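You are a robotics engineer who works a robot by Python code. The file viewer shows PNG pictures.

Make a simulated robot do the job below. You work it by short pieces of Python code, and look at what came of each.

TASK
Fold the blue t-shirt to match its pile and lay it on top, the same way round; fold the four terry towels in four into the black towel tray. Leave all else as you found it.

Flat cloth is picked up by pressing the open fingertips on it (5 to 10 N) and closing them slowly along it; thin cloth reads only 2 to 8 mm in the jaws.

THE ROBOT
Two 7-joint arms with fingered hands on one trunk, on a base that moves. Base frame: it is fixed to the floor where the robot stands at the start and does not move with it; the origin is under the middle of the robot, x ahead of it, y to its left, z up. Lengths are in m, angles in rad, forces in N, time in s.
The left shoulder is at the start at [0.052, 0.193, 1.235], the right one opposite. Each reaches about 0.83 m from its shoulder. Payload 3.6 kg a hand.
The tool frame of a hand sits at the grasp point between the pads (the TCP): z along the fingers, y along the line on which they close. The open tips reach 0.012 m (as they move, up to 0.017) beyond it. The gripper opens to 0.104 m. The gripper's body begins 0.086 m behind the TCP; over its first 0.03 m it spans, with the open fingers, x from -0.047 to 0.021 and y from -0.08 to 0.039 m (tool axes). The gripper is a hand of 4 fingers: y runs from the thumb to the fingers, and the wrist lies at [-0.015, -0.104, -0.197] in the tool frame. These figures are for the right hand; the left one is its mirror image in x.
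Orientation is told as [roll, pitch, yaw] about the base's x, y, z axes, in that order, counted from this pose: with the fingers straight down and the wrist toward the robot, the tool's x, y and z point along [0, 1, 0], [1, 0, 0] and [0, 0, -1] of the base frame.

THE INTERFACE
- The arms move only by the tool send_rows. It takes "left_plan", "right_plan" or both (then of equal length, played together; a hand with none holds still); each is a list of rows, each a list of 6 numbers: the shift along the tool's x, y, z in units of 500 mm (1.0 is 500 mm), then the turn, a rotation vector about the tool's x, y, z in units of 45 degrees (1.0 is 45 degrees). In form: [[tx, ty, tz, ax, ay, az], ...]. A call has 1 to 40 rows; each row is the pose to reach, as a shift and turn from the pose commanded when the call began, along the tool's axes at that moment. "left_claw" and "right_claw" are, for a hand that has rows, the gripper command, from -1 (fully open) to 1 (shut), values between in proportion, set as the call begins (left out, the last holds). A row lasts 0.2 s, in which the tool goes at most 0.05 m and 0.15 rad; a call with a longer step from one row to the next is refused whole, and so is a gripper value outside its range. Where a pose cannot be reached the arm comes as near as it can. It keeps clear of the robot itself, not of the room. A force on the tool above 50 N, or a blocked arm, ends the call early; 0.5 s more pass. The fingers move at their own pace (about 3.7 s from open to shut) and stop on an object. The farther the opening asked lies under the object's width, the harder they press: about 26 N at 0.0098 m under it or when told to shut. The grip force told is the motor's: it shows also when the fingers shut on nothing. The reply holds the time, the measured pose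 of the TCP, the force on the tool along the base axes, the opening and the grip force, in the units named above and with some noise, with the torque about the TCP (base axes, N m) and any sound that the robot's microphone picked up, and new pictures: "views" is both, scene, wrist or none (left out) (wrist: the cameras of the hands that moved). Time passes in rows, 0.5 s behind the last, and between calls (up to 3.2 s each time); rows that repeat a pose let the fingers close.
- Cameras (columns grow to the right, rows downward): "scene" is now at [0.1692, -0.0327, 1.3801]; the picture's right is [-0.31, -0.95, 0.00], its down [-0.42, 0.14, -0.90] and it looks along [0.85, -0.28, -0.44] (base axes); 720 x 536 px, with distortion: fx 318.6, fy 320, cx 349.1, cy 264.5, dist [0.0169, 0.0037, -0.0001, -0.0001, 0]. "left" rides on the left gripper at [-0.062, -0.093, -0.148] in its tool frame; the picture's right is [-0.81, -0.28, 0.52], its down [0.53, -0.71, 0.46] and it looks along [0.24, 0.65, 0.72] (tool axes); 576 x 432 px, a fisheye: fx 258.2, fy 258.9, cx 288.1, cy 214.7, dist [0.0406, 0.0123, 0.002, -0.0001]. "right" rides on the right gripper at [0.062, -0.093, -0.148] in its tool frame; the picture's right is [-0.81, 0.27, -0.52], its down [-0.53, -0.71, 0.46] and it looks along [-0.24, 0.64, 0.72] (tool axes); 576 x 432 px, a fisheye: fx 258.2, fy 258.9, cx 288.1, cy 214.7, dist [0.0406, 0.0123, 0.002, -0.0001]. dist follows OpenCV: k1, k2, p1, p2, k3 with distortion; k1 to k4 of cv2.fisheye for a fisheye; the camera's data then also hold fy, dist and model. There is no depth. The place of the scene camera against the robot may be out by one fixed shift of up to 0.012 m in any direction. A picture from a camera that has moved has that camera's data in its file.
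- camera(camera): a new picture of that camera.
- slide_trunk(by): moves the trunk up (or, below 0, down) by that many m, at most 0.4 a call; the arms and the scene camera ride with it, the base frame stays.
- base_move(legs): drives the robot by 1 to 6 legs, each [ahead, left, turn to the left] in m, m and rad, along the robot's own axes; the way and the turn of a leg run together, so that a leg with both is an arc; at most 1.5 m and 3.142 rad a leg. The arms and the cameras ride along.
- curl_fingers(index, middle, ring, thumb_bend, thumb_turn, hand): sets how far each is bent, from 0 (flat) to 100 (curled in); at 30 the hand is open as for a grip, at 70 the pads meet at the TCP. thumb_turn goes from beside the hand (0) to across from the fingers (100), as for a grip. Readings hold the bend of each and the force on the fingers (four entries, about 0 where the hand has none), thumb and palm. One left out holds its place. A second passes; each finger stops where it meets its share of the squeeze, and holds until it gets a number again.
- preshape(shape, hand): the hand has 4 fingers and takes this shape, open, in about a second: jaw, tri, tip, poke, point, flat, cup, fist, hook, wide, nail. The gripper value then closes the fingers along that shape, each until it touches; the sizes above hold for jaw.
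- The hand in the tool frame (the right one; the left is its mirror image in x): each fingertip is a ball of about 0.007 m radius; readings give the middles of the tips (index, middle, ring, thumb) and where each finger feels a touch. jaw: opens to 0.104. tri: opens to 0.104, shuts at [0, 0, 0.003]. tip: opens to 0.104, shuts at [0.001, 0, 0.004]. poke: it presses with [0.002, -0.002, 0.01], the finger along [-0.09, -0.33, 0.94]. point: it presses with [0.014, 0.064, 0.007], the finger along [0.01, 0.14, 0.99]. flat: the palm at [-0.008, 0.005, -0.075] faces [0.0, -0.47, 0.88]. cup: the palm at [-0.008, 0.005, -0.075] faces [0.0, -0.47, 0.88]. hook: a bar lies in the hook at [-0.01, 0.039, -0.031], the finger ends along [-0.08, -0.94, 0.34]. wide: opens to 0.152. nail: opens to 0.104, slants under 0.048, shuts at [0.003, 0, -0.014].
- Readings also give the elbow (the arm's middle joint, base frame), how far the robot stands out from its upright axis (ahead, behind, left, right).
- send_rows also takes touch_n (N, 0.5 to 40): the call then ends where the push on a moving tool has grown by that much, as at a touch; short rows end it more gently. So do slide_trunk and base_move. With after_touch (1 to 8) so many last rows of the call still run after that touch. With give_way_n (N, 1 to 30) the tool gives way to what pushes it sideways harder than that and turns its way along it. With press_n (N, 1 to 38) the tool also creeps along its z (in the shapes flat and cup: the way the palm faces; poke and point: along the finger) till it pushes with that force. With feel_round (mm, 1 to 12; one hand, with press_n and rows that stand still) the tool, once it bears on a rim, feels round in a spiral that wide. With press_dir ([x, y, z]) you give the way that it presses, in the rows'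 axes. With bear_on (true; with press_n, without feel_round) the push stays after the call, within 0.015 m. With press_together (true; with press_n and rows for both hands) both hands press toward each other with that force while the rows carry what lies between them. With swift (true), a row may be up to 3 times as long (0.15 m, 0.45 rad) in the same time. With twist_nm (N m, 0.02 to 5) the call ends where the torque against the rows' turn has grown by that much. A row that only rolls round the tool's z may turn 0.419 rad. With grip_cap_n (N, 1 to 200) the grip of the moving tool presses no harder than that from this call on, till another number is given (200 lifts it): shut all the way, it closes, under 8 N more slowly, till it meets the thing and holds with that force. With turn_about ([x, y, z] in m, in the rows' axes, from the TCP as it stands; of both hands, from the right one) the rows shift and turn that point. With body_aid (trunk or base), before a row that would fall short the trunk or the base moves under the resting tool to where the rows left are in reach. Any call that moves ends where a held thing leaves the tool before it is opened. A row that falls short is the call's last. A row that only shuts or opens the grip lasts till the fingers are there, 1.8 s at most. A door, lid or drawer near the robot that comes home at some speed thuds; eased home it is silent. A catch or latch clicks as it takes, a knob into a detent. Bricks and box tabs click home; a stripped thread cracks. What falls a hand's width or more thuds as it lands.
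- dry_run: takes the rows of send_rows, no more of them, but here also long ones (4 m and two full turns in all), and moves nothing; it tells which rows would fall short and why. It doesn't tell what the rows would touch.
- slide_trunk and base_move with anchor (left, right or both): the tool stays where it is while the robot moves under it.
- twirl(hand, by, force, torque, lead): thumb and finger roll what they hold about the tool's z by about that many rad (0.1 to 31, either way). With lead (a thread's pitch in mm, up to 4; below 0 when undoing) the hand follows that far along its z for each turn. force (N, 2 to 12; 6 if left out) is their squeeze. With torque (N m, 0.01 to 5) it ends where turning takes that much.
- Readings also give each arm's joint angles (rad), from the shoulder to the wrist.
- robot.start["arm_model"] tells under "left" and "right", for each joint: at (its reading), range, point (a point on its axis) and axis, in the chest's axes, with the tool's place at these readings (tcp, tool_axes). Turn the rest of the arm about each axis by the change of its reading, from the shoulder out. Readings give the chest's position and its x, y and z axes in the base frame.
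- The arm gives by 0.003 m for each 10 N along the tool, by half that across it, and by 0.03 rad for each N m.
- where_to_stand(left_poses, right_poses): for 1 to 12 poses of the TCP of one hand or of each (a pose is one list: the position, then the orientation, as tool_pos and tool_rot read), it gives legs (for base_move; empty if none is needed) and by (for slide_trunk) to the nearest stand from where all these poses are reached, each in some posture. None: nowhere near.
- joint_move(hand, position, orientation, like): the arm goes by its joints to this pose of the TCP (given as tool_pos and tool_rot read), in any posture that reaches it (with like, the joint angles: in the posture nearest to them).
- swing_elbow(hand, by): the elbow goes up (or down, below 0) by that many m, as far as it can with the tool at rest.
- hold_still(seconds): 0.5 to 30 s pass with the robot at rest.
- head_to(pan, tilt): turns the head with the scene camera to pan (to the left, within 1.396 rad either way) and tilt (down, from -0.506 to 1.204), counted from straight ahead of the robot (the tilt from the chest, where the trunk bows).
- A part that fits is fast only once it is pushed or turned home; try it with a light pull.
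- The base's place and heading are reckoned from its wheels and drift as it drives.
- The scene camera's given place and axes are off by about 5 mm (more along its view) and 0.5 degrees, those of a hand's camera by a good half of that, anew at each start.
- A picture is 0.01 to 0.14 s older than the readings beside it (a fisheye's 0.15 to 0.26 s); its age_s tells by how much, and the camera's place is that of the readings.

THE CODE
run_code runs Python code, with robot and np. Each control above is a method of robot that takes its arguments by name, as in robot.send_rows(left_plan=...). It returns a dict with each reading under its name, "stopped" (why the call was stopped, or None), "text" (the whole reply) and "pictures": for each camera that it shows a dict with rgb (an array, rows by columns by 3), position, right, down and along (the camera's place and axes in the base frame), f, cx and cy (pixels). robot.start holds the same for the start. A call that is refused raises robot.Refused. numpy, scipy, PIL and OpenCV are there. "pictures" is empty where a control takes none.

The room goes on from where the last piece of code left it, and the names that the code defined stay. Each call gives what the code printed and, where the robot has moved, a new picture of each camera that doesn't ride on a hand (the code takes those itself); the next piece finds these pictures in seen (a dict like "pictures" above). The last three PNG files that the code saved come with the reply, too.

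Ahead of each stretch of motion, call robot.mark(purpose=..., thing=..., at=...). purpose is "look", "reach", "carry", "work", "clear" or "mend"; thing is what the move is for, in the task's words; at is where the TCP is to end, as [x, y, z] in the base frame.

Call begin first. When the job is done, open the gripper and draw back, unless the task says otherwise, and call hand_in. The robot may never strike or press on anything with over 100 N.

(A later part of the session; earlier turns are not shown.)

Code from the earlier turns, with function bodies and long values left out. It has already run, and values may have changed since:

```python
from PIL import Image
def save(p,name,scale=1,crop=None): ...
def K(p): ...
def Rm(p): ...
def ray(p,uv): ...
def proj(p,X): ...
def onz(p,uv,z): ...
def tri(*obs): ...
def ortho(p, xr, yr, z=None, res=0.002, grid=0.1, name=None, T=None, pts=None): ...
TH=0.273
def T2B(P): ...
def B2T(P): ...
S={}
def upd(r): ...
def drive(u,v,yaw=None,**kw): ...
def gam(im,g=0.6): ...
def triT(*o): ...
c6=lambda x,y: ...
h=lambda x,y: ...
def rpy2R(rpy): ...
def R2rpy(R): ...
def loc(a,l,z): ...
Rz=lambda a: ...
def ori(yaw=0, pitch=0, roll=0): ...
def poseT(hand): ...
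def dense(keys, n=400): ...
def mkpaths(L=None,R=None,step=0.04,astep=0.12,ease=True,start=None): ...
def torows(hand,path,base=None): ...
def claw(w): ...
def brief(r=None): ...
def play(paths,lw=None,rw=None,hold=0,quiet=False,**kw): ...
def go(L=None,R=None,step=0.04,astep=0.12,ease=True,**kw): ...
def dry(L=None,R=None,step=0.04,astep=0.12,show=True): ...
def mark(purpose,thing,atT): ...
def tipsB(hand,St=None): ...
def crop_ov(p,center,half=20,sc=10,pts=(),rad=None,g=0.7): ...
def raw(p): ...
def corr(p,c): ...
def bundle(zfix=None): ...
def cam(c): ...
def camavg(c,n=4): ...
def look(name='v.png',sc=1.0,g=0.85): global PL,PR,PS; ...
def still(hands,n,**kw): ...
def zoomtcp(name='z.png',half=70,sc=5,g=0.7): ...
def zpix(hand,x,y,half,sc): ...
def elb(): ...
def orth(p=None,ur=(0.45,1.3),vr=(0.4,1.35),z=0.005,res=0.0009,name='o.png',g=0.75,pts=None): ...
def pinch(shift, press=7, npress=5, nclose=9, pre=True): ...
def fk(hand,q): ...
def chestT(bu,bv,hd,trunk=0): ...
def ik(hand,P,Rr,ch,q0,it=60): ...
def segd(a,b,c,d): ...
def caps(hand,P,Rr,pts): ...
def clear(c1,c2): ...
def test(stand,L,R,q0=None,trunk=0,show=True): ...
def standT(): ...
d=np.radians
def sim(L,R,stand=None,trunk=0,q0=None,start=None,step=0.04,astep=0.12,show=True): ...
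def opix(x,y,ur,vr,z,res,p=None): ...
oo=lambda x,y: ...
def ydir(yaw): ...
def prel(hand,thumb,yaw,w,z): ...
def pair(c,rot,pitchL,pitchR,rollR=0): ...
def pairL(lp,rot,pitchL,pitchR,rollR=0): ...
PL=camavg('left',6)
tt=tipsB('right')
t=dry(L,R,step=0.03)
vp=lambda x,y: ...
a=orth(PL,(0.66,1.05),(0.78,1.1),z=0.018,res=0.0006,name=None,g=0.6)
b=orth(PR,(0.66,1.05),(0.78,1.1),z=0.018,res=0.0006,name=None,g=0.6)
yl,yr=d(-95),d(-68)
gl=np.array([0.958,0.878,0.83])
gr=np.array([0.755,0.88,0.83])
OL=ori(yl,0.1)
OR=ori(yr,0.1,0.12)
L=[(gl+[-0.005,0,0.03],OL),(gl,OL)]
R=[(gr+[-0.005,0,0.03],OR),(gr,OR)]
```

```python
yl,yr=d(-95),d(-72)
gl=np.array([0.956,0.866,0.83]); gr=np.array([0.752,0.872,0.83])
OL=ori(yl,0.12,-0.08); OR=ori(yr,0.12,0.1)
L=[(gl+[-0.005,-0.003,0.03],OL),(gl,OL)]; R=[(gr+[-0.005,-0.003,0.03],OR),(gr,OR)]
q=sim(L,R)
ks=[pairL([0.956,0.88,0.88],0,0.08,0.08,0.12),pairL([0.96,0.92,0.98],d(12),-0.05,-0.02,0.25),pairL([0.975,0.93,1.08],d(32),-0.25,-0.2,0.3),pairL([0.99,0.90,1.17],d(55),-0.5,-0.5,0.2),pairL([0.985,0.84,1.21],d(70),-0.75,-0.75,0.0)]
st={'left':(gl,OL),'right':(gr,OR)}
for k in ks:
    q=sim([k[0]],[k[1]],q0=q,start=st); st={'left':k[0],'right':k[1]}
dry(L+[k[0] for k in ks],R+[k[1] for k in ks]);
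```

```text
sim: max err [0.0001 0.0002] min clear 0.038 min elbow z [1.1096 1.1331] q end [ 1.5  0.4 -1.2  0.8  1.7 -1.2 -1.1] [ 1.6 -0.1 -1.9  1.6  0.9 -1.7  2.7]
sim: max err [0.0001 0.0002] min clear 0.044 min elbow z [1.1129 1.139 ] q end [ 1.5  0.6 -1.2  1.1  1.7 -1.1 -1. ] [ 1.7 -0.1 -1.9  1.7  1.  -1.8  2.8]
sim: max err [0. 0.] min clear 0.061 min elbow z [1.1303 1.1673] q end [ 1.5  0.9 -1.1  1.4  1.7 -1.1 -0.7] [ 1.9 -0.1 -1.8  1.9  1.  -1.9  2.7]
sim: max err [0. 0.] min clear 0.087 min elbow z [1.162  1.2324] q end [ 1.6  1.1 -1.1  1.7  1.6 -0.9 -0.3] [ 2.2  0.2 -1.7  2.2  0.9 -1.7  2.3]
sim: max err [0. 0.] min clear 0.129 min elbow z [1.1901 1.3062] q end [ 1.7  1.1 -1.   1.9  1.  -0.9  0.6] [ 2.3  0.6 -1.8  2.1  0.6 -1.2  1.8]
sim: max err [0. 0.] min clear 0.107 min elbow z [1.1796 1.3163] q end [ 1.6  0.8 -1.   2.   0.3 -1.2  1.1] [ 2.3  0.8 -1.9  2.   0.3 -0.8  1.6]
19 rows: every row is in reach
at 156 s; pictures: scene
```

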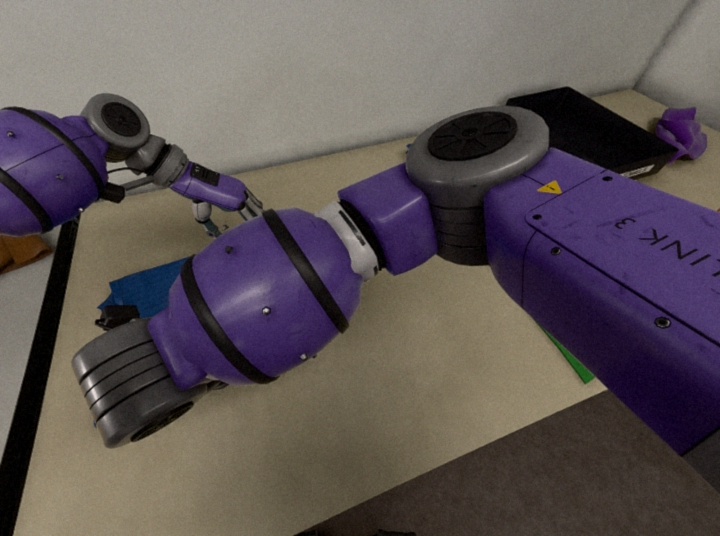

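```python
mark("reach","folded end of the blue t-shirt",list(gl))
go(L,R,step=0.02,lw=0.036,rw=0.036); elb()
pinch({'left':[0,0.004,0],'right':[0,0.004,0]},nclose=10,press=7,npress=7)
print(S['left_fingertips'],S['right_fingertips'])
mark("carry","the folded blue t-shirt",[0.985,0.84,1.21])
go([ks[0][0]],[ks[0][1]],step=0.014)
look(g=0.65); zoomtcp(half=100,sc=3.5,g=0.55)
```

```text
stopped: None | t 157.6 | []
  left T [0.9559 0.8659 0.8299] rpy [-0.08  0.12 -1.66] F [0.0, 0.0, 0.2] w 0.0367 g 0.0 ff [0.0, 0.0, 0.0, 0.0, 0.0, 0.0]
  right T [0.7525 0.8711 0.83  ] rpy [ 0.1   0.12 -1.25] F [0.2, -0.2, 0.1] w 0.0367 g 0.0 ff [0.0, 0.1, 0.0, 0.0, 0.0, 0.0]
  elbows T [0.7548 1.0899 1.11  ] [0.6037 0.669  1.091 ]
stopped: None | t 159.6 | []
  left T [0.955  0.8676 0.8154] rpy [-0.08  0.12 -1.66] F [-0.6, -0.5, 4.7] w 0.0378 g 0.1 ff [0.0, 0.1, 0.1, 0.0, 0.0, 0.0]
  right T [0.7526 0.8739 0.8162] rpy [ 0.1   0.12 -1.25] F [0.5, -1.7, 4.8] w 0.0353 g 0.1 ff [0.1, 0.1, 0.0, 0.0, 0.1, 0.0]
stopped: None | t 163.8 | []
  left T [0.9548 0.87   0.8166] rpy [-0.08  0.12 -1.66] F [-0.2, -1.7, 6.4] w 0.0 g 26.2 ff [0.0, 0.1, 0.1, 0.0, 0.1, 0.1]
  right T [0.7531 0.8775 0.8162] rpy [ 0.1   0.12 -1.26] F [1.4, -1.8, 6.5] w 0.0 g 26.0 ff [0.0, 0.0, 0.0, 0.1, 0.1, 0.0]
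[[-0.0058, 0.0012, 0.0032], [0.0114, 0.0005, 0.0042], [0.0283, 0.0001, 0.0003], [-0.0009, -0.0167, 0.0034]] [[0.0058, 0.0015, 0.0043], [-0.0107, 0.0012, 0.0045], [-0.028, 0.0005, 0.0002], [0.001, -0.0152, 0.0029]]
stopped: None | t 165.7 | []
  left T [0.9556 0.8824 0.8759] rpy [ 0.    0.08 -1.66] F [-1.4, -0.3, -0.4] w 0.0 g 26.2 ff [0.0, 0.0, 0.0, 0.0, 0.0, 0.0]
  right T [0.7515 0.8871 0.8769] rpy [ 0.12  0.08 -1.26] F [1.1, 0.2, -0.9] w 0.0 g 26.0 ff [0.0, 0.1, 0.0, 0.0, 0.1, 0.0]
at 166 s; pictures: scene, v.png, z.png
```

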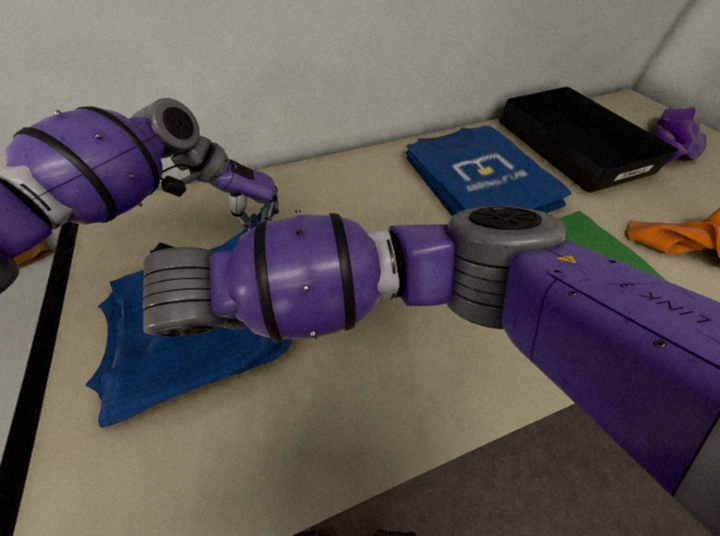

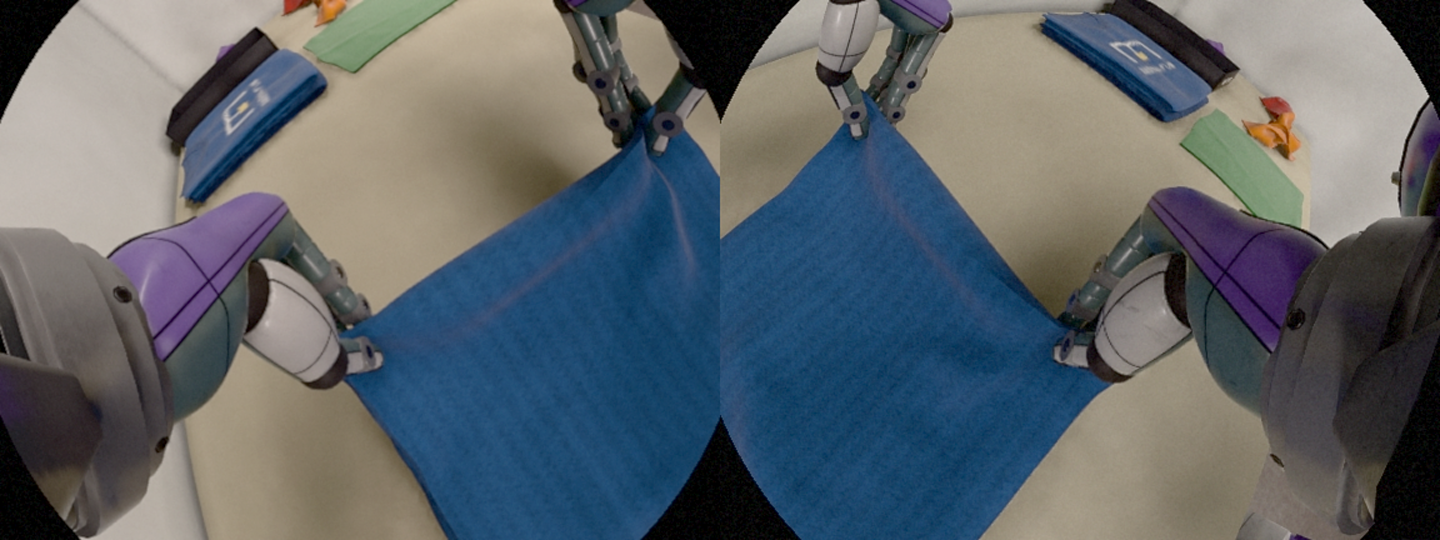

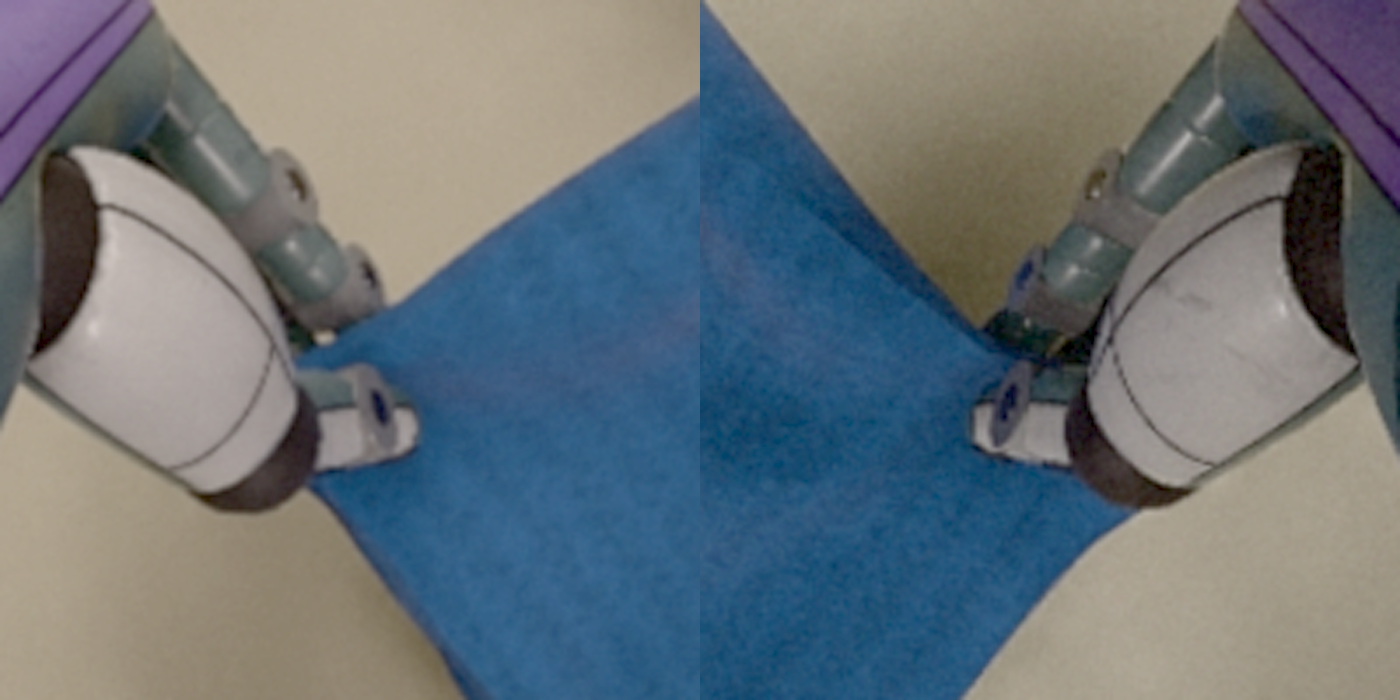

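```python
gr=gr+[0.003,0,0]
ks=[pairL([0.96,0.92,0.98],d(10),-0.05,-0.02,0.22),pairL([0.975,0.93,1.08],d(28),-0.25,-0.2,0.28),pairL([0.99,0.90,1.17],d(50),-0.5,-0.5,0.2),pairL([0.985,0.85,1.22],d(70),-0.7,-0.7,0.0)]
L=[k[0] for k in ks];R=[k[1] for k in ks]
t=dry(L,R,step=0.018,astep=0.07)
if 'every row' in t:
    go(L,R,step=0.018,astep=0.07); elb(); print(S['right_joint angles'])
    look(g=0.65)
```

```text
29 rows: every row is in reach
stopped: None | t 172.1 | []
  left T [0.9862 0.8506 1.2201] rpy [-0.   -0.7  -0.43] F [-0.9, -1.9, 0.3] w 0.0 g 25.6 ff [0.0, 0.1, 0.1, 0.0, 0.1, 0.0]
  right T [0.9108 0.6623 1.2191] rpy [ 0.01 -0.7  -0.04] F [0.5, 0.6, -1.0] w 0.0 g 25.7 ff [0.1, 0.0, 0.1, 0.0, 0.1, 0.1]
  elbows T [0.7533 1.2107 1.187 ] [0.4812 0.4686 1.319 ]
[2.318, 0.756, -1.815, 1.953, 0.483, -0.827, 1.485]
at 174 s; pictures: scene, v.png
```

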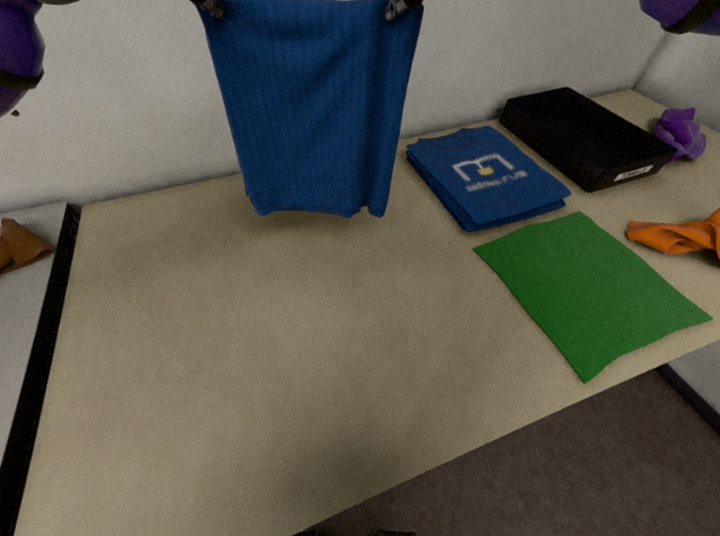

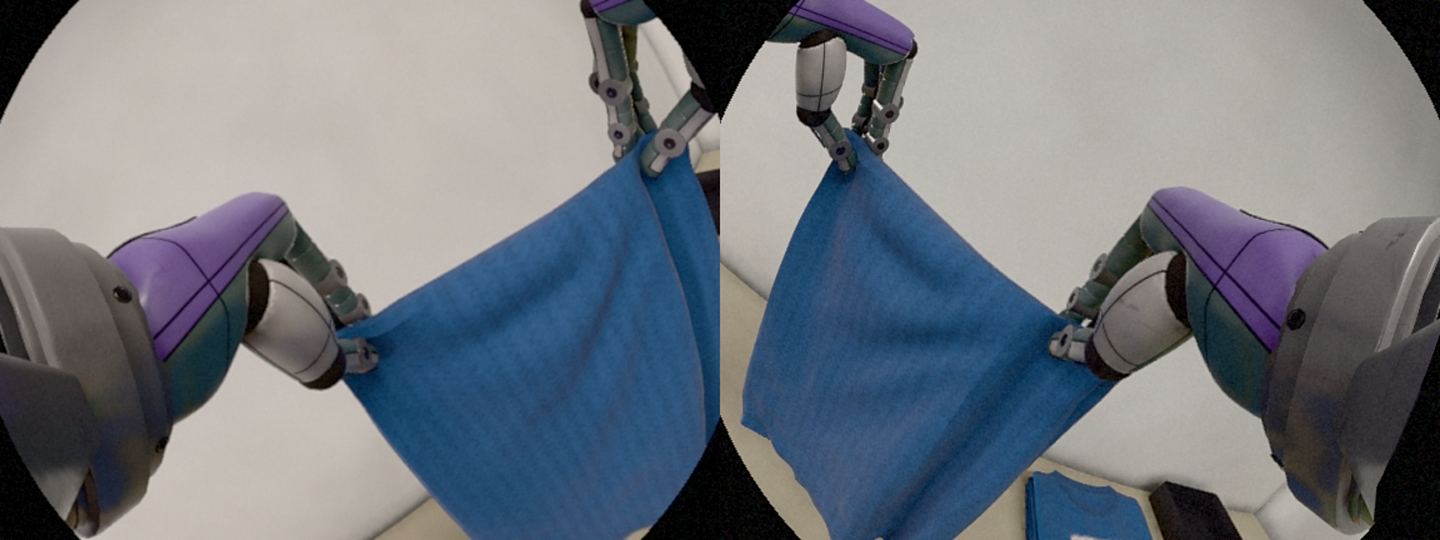

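```python
mark("carry","the folded blue t-shirt",[1.02,0.43,1.22])
r=upd(robot.swing_elbow(hand='right',by=-0.2)); brief(r); elb(); print(S['right_joint angles'])
upd(robot.head_to(pan=0,tilt=0.62))
r=drive(0.40,0.28); brief(r)
look(g=0.65)
```

```text
stopped: None | t 175.8 | []
  left T [0.9862 0.8502 1.2198] rpy [-0.   -0.7  -0.43] F [-1.2, -1.7, 0.3] w 0.0 g 26.0 ff [0.0, 0.1, 0.1, 0.0, 0.0, 0.0]
  right T [0.9107 0.6621 1.2189] rpy [ 0.   -0.7  -0.04] F [0.8, 0.1, -1.0] w 0.0 g 26.5 ff [0.1, 0.1, 0.0, 0.0, 0.1, 0.1]
  elbows T [0.7534 1.2107 1.186 ] [0.5255 0.5081 1.127 ]
[1.477, 0.527, -0.724, 1.955, 0.443, -1.201, 0.682]
leg [ 0.167 -0.632  0.361] stopped None now T [0.4102 0.2993] 0.272
stopped: None | t 183.1 | []
  left T [1.0324 0.4482 1.2197] rpy [-0.   -0.7  -0.07] F [-0.3, -2.3, 0.7] w 0.0 g 26.0 ff [0.0, 0.1, 0.0, 0.0, 0.0, 0.1]
  right T [1.028  0.2456 1.2186] rpy [ 0.   -0.7   0.32] F [-0.1, 0.4, -1.1] w 0.0 g 26.2 ff [0.1, 0.0, 0.0, 0.0, 0.1, 0.0]
at 184 s; pictures: scene, v.png
```

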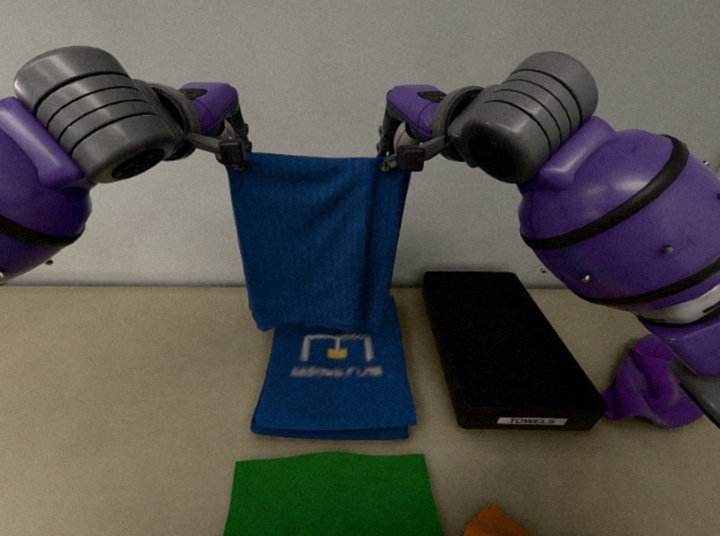

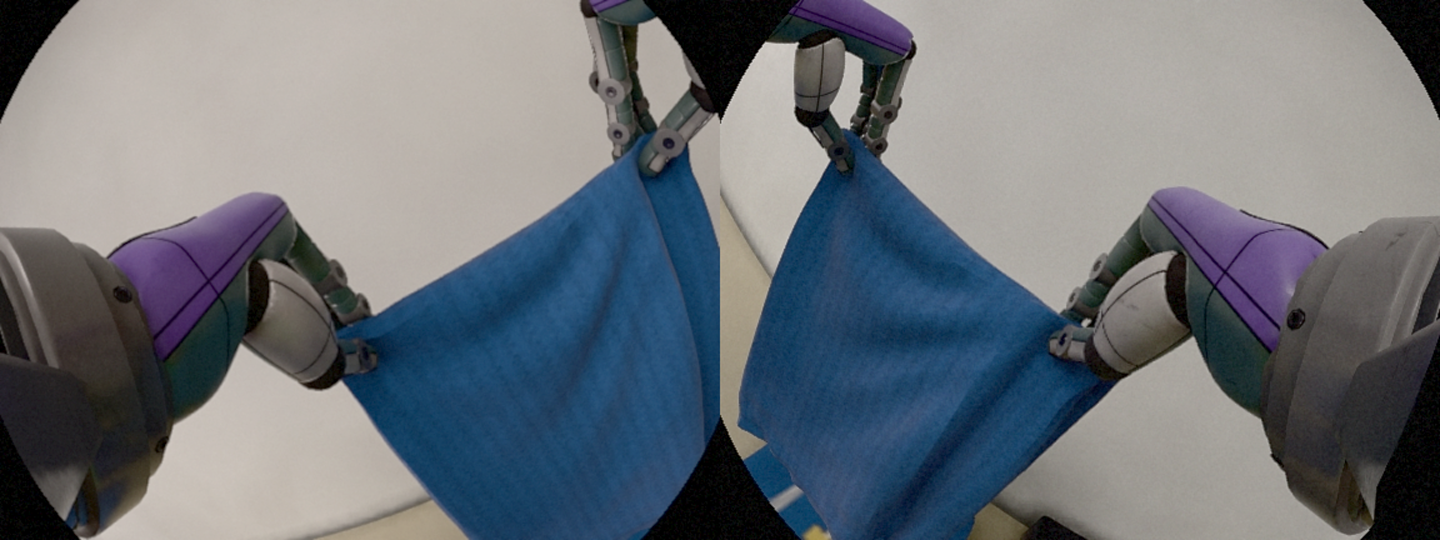

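```python
orth(PS,(0.75,1.32),(-0.2,0.6),z=0.03,res=0.0008,name='o.png',g=0.6)
save(gam(PS['rgb'],0.5),'s.png',5,crop=(215,140,435,350))
def onu(p,uv,u):
    dd=B2T(ray(p,uv)); o=B2T(p['position']); return (o+dd*((u-o[0])/dd[:,0])[:,None]).squeeze()
print(onu(PS,[(250,311),(261,330),(354,334),(370,333),(388,300),(229,168),(409,172)],1.03))
print(triT((PS,(250,311)),(PR,vp(738,425))))
```

```text
[[1.03   0.492  0.9196]
 [1.03   0.4789 0.8665]
 [1.03   0.288  0.8546]
 [1.03   0.2549 0.8576]
 [1.03   0.2242 0.9482]
 [1.03   0.4719 1.2006]
 [1.03   0.2115 1.1954]]
(array([0.977 , 0.4543, 0.9566]), [[10.2, 5.7], [-4.3, -16.6]])
at 184 s; pictures: o.png, s.png
```

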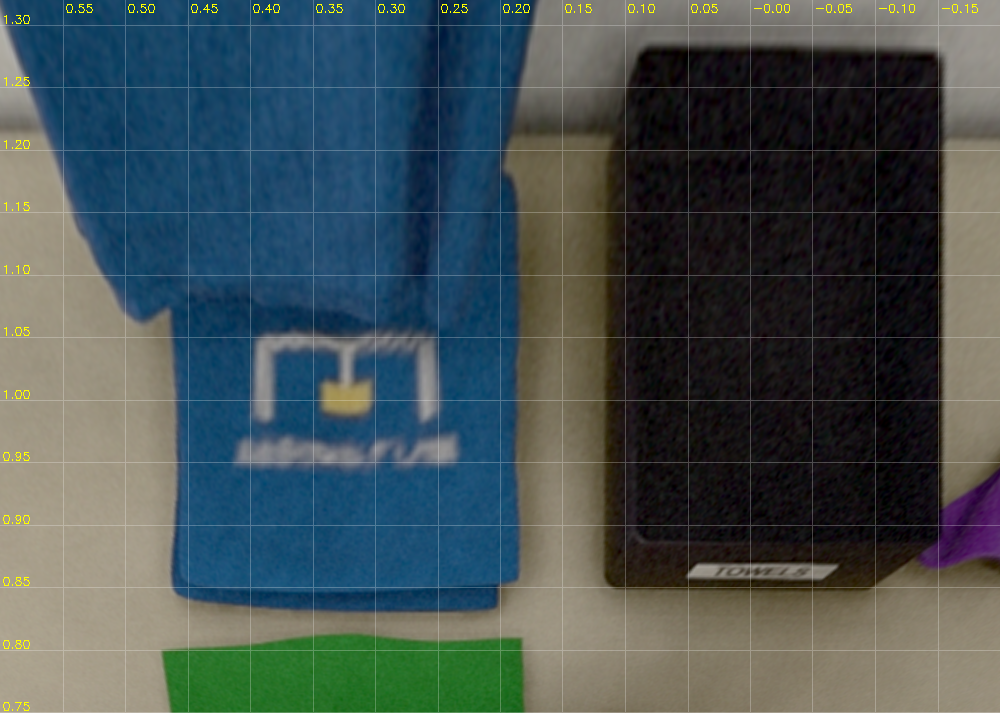

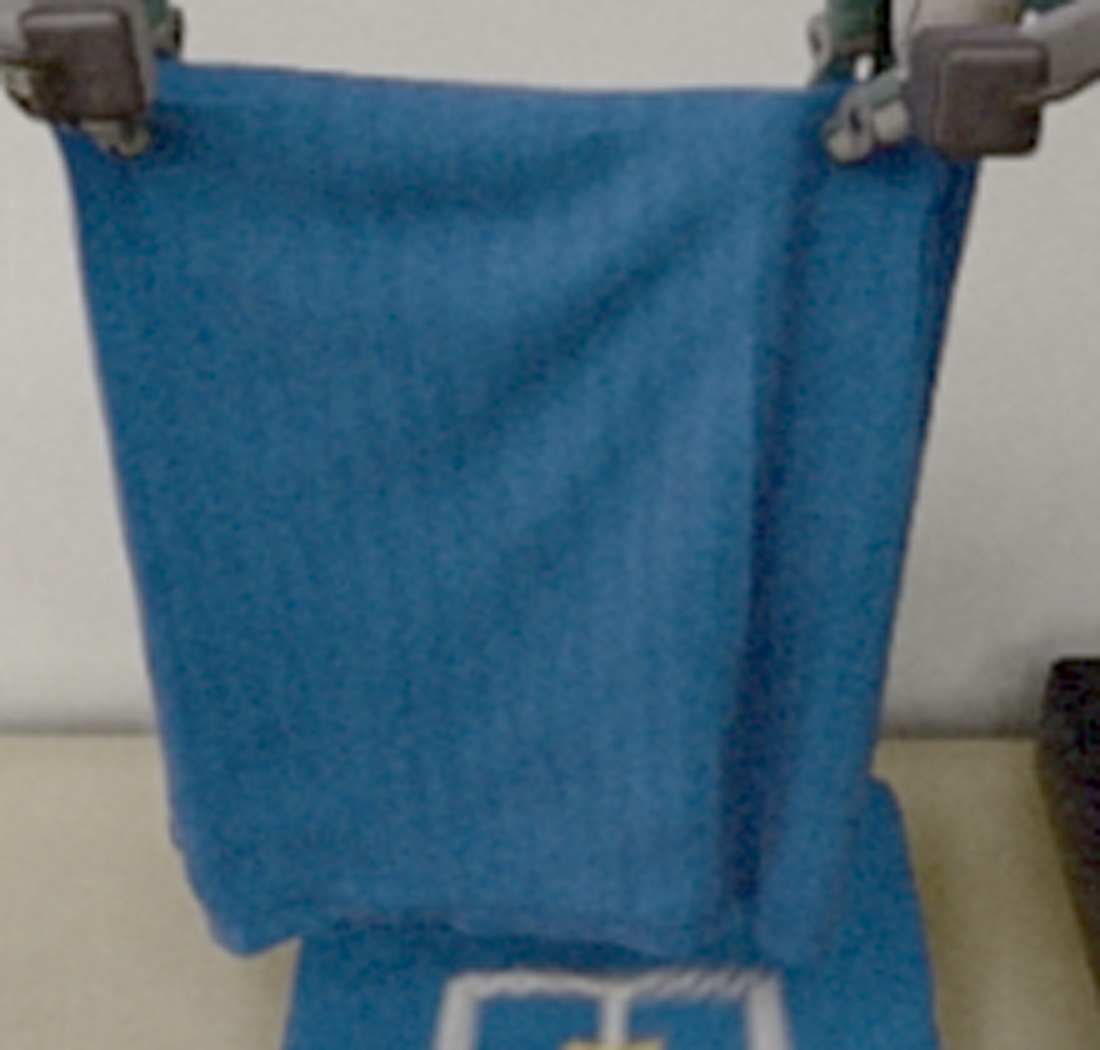

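```python
L=[([1.20,0.428,1.215],ori(-0.02,-0.7))]; R=[([1.20,0.223,1.215],ori(0.06,-0.7))]
t=dry(L,R,step=0.015)
if 'every row' in t:
    mark("carry","the folded blue t-shirt",[0.86,0.428,0.865])
    go(L,R,step=0.015,hold=3); elb()
    look(g=0.65)
    save(gam(PS['rgb'],0.5),'s.png',6,crop=(250,130,440,320))
```

```text
13 rows: every row is in reach
stopped: None | t 187.4 | []
  left T [1.1993 0.4286 1.2151] rpy [ 0.   -0.7  -0.02] F [-0.3, -2.8, 0.5] w 0.0 g 26.2 ff [0.0, 0.0, 0.1, 0.0, 0.0, 0.0]
  right T [1.1996 0.2244 1.2152] rpy [ 0.   -0.7   0.06] F [-0.4, 1.1, -1.1] w 0.0 g 25.9 ff [0.1, 0.1, 0.0, 0.0, 0.0, 0.0]
  elbows T [0.7576 0.5917 1.206 ] [0.7666 0.0637 1.177 ]
at 189 s; pictures: scene, v.png, s.png
```

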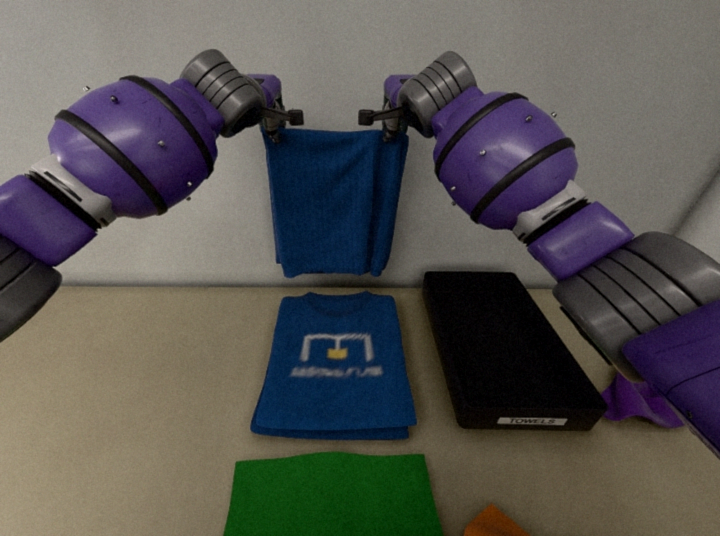

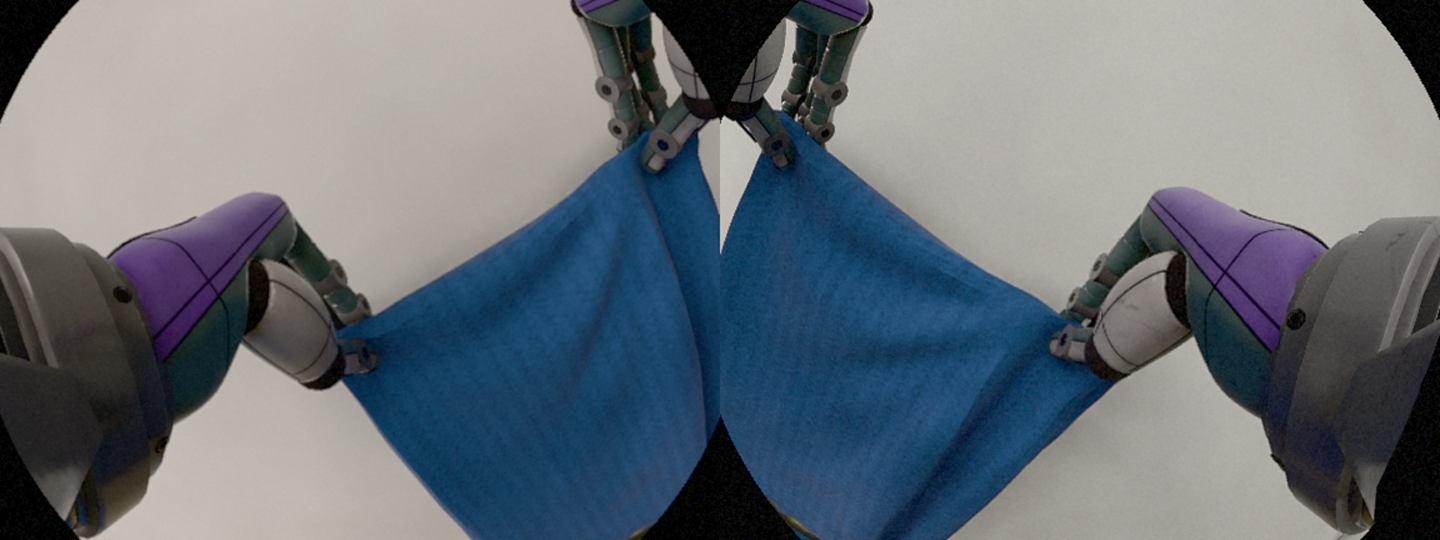

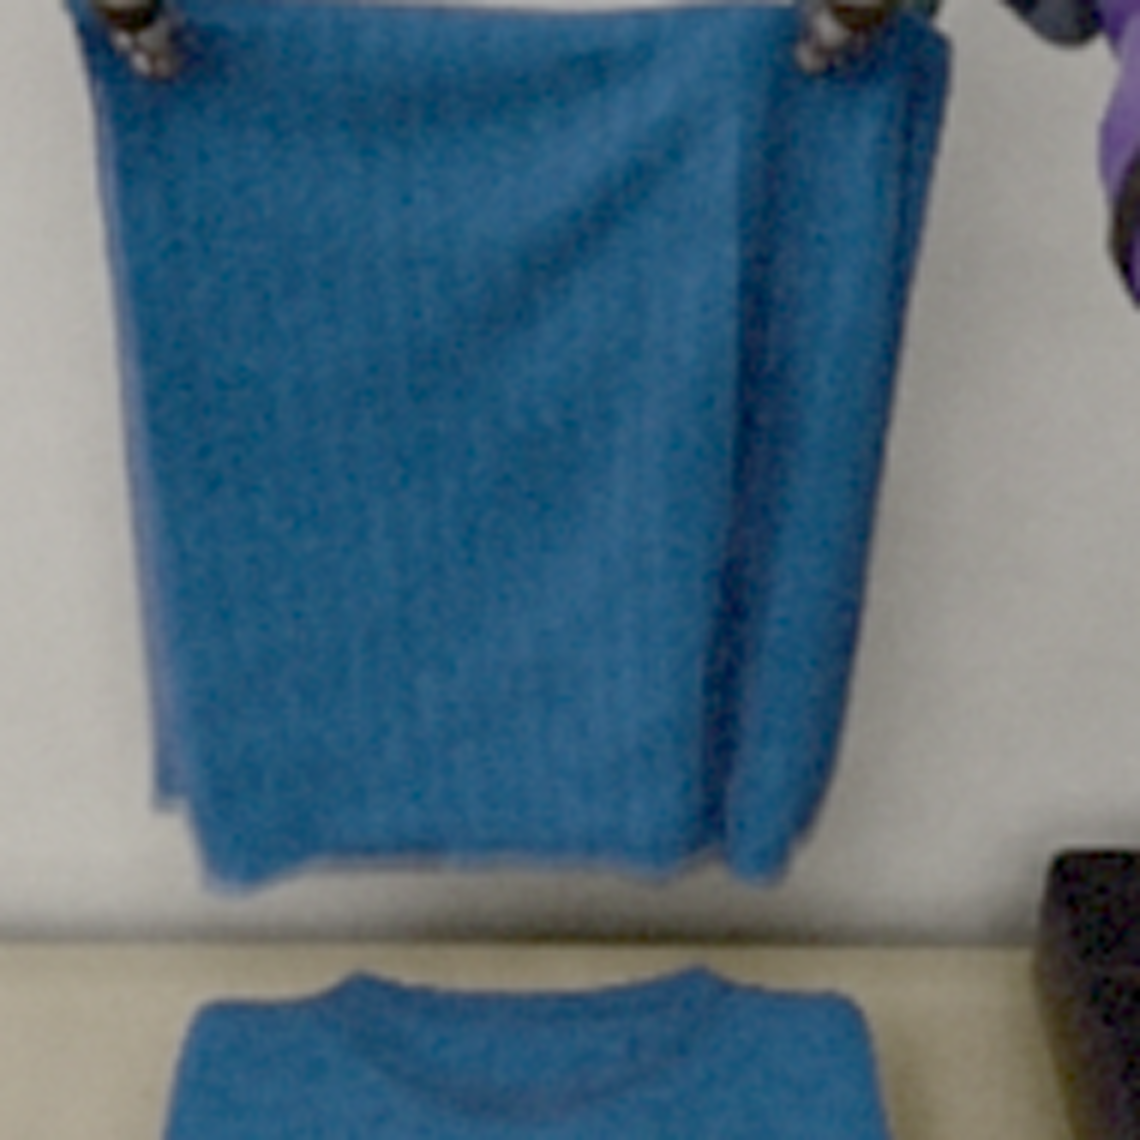

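```python
cc=lambda x,y:(250+(x+0.5)/6-0.5,130+(y+0.5)/6-0.5)
for uu in (1.17,1.2,1.23):
    print(uu,onu(PS,[cc(157,805),cc(225,893),cc(450,865),cc(770,885),cc(820,820),cc(85,30),cc(948,45)],uu)[:,1:].round(3).tolist())
print(B2T(onz(PS,[cc(200,1005),cc(360,972),cc(530,993),cc(700,967),cc(855,997)],0.828)))
print(S['left_force'],S['right_force'])
```

```text
1.17 [[0.466, 0.933], [0.445, 0.891], [0.356, 0.905], [0.23, 0.895], [0.213, 0.927], [0.45, 1.213], [0.194, 1.209]]
1.2 [[0.475, 0.912], [0.452, 0.868], [0.359, 0.882], [0.227, 0.872], [0.208, 0.905], [0.458, 1.206], [0.189, 1.202]]
1.23 [[0.483, 0.891], [0.46, 0.844], [0.361, 0.86], [0.223, 0.849], [0.204, 0.883], [0.465, 1.199], [0.184, 1.195]]
[[1.1755 0.4633 0.828 ]
 [1.1966 0.3989 0.828 ]
 [1.1832 0.3262 0.828 ]
 [1.2001 0.2541 0.828 ]
 [1.1808 0.1901 0.828 ]]
[-0.3, -2.8, 0.5] [-0.4, 1.1, -1.1]
at 189 s; pictures: none, as the robot has not moved
```

```python
def two(u,vc,z,pit,D=0.203,toe=0.04):
    return ([u,vc+D/2,z],ori(-toe,pit)),([u,vc-D/2,z],ori(toe,pit))
ks=[two(1.188,0.313,1.188,-0.7),two(1.15,0.313,1.15,-0.72),two(1.072,0.316,1.08,-0.75),two(1.0,0.32,1.015,-0.78)]
L=[k[0] for k in ks];R=[k[1] for k in ks]
t=dry(L,R,step=0.013)
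if 'every row' in t:
    go(L,R,step=0.013); elb()
    look(g=0.65)
    save(gam(PS['rgb'],0.5),'s.png',6,crop=(240,220,440,400))
```

```text
24 rows: every row is in reach
stopped: None | t 194.2 | []
  left T [0.9996 0.42   1.0157] rpy [-0.   -0.78 -0.04] F [-0.2, -2.7, 1.1] w 0.0 g 26.6 ff [0.1, 0.0, 0.0, 0.0, 0.1, 0.0]
  right T [0.9996 0.2176 1.0152] rpy [-0.   -0.78  0.04] F [0.1, 0.6, -0.2] w 0.0 g 25.6 ff [0.1, 0.0, 0.0, 0.0, 0.0, 0.0]
  elbows T [0.6373 0.6887 1.065 ] [ 0.6225 -0.0279  1.002 ]
at 195 s; pictures: scene, v.png, s.png
```

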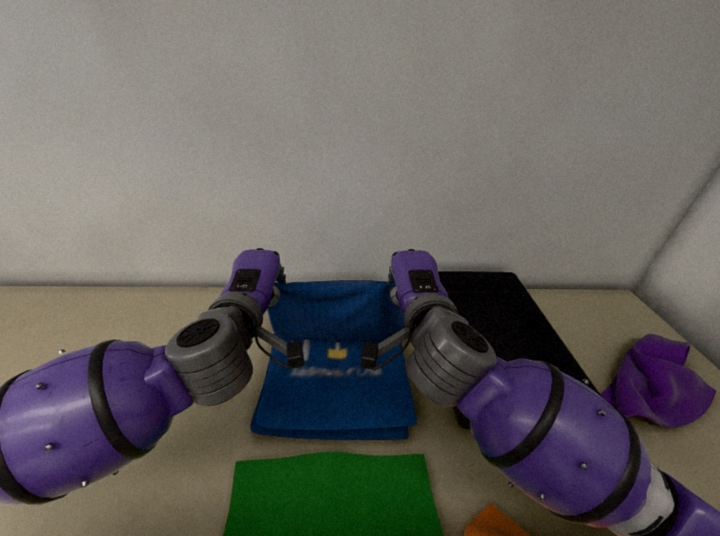

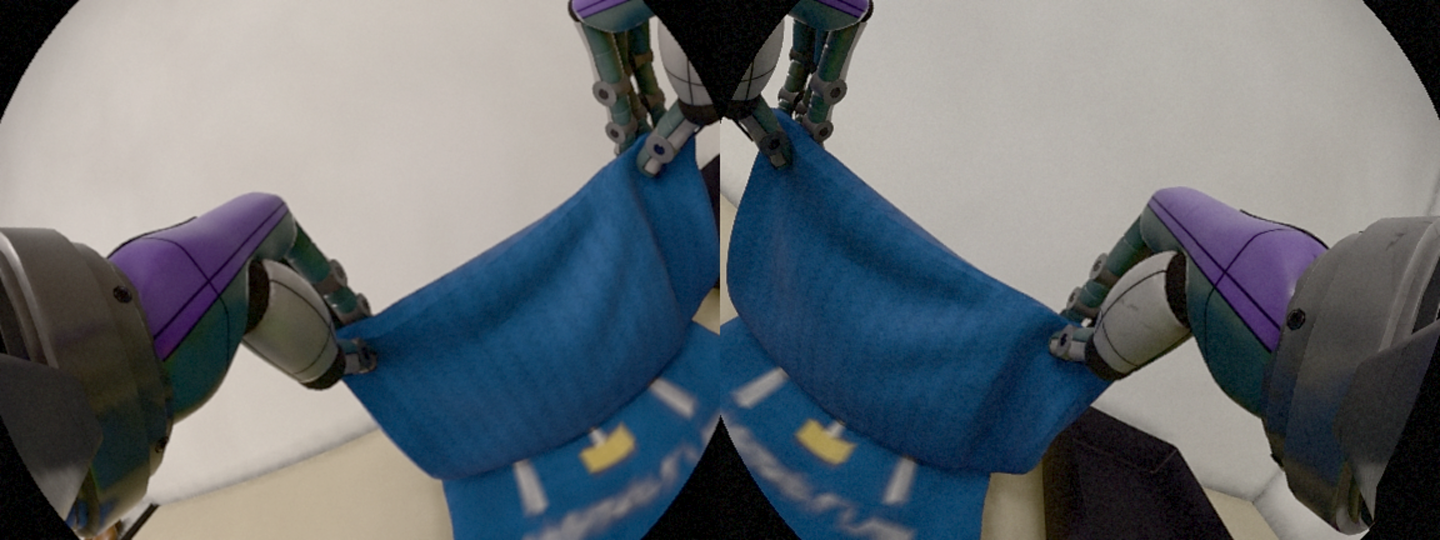

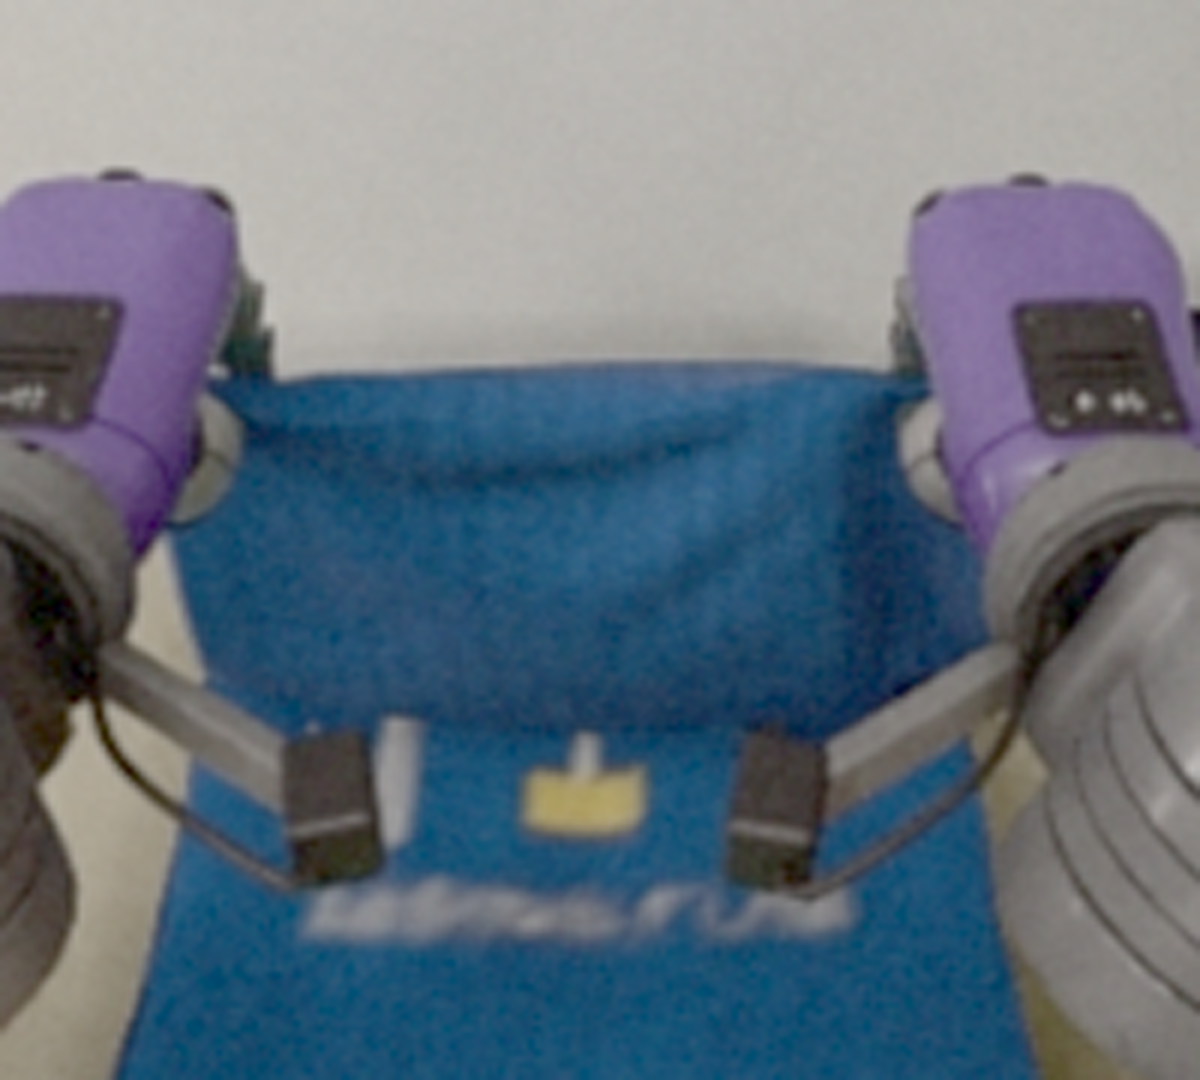

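```python
ks=[two(0.945,0.325,0.96,-0.76),two(0.895,0.329,0.905,-0.73),two(0.87,0.33,0.87,-0.7)]
L=[k[0] for k in ks];R=[k[1] for k in ks]
sim(L,R)
t=dry(L,R,step=0.013)
if 'every row' in t:
    go(L,R,step=0.013); elb()
    look(g=0.65)
    orth(PS,(0.75,1.32),(0.05,0.6),z=0.05,res=0.0007,name='o.png',g=0.6)
```

```text
sim: max err [0. 0.] min clear 0.047 min elbow z [1.0268 0.9618] q end [ 0.7  0.9 -1.2  2.1 -0.8 -1.1  1.7] [ 0.5  0.6 -1.   2.1 -0.9 -1.   1.4]
17 rows: every row is in reach
stopped: None | t 198.4 | []
  left T [0.8705 0.4313 0.87  ] rpy [-0.   -0.7  -0.04] F [0.7, -2.7, 1.7] w 0.0 g 26.0 ff [0.0, 0.0, 0.0, 0.1, 0.0, 0.0]
  right T [0.8703 0.2277 0.8699] rpy [-0.   -0.7   0.05] F [0.5, 0.9, 0.2] w 0.0 g 26.1 ff [0.1, 0.0, 0.0, 0.0, 0.1, 0.0]
  elbows T [0.5479 0.7106 1.026 ] [ 0.5115 -0.0425  0.963 ]
at 198 s; pictures: scene, v.png, o.png
```

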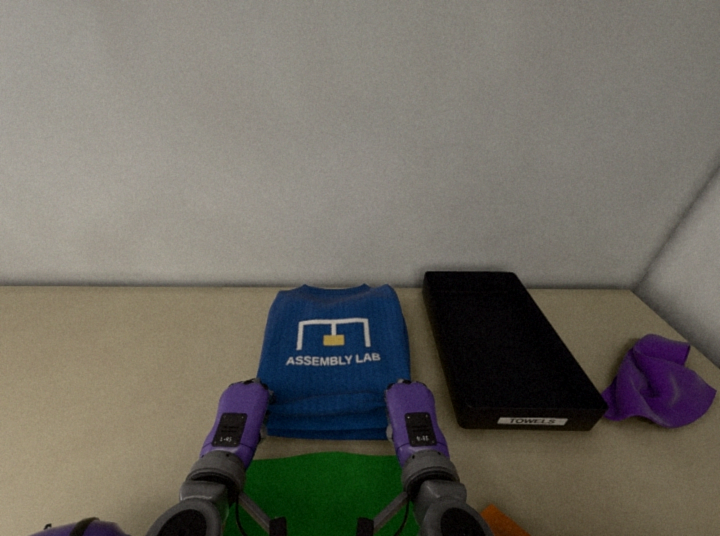

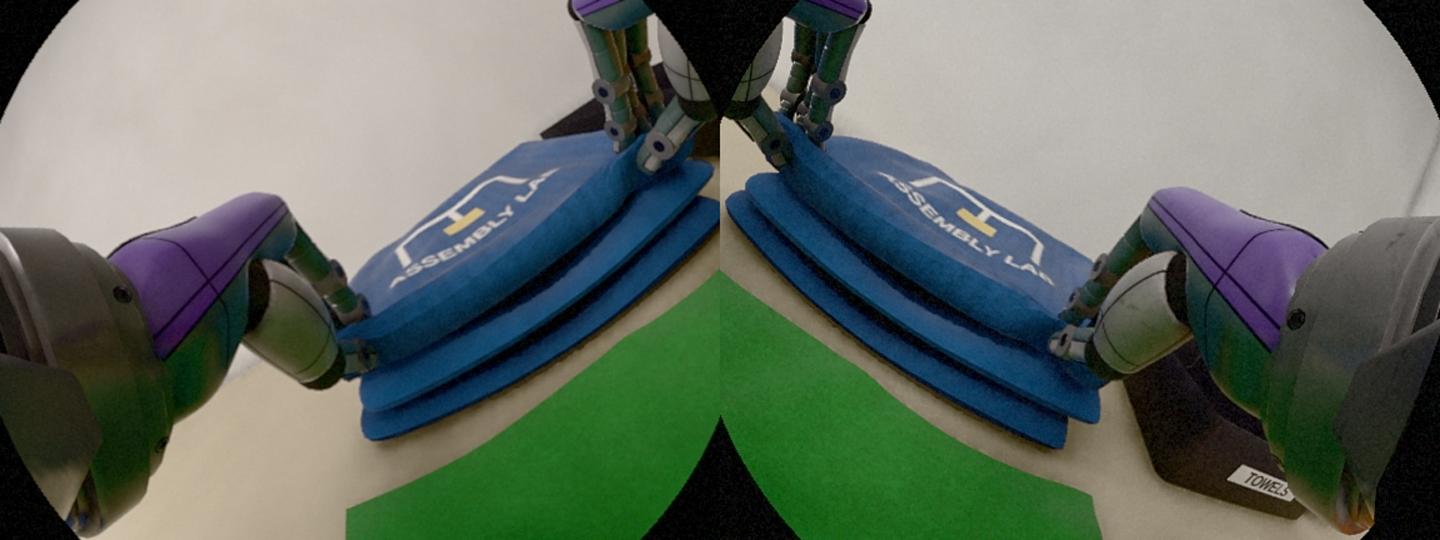

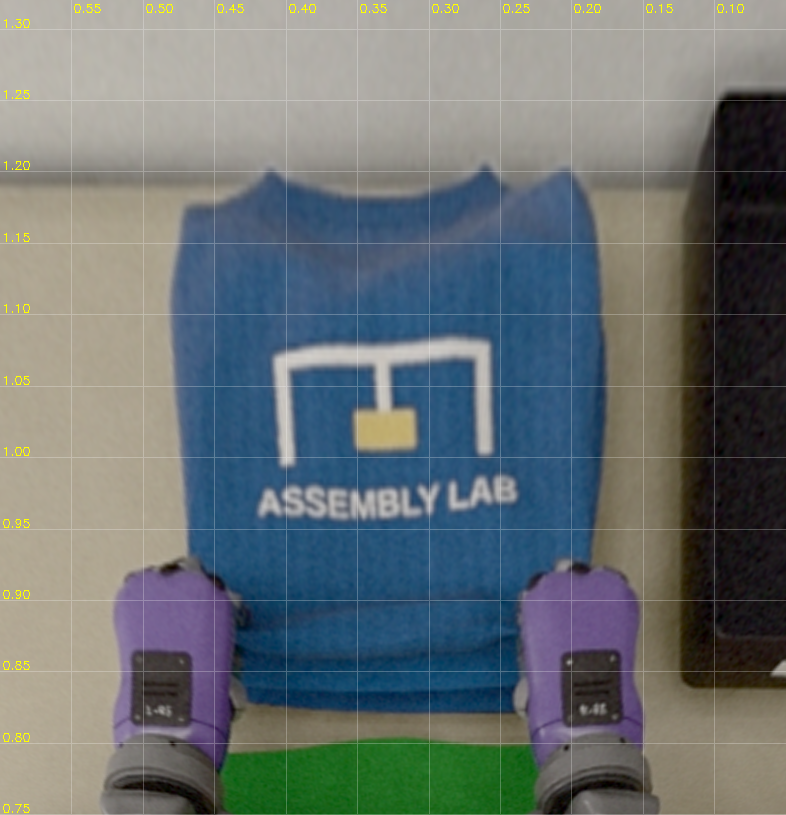

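```python
k=two(0.858,0.328,0.861,-0.7)
go([k[0]],[k[1]],step=0.006,quiet=True)
mark("clear","the blue t-shirt on its pile",[0.80,0.44,0.91])
ks=[two(0.845,0.328,0.864,-0.68),two(0.815,0.328,0.875,-0.6),two(0.79,0.328,0.905,-0.45,D=0.22)]
pa=mkpaths([k[0] for k in ks],[k[1] for k in ks],step=0.014)
pa={k:[poseT(k)]*5+v for k,v in pa.items()}
play(pa,lw=0.036,rw=0.036); elb()
look(g=0.65)
orth(PS,(0.75,1.32),(0.05,0.6),z=0.055,res=0.0007,name='o.png',g=0.6)
```

```text
stopped: None | t 203.8 | []
  left T [0.7896 0.4376 0.9035] rpy [ 0.   -0.44 -0.04] F [0.0, -1.2, 0.8] w 0.0371 g 0.0 ff [0.1, 0.0, 0.0, 0.1, 0.1, 0.1]
  right T [0.7894 0.218  0.9038] rpy [-0.   -0.45  0.05] F [0.5, 0.1, 0.0] w 0.0367 g 0.1 ff [0.0, 0.1, 0.1, 0.1, 0.1, 0.0]
  elbows T [0.5317 0.738  1.053 ] [ 0.4918 -0.0609  0.972 ]
at 204 s; pictures: scene, v.png, o.png
```

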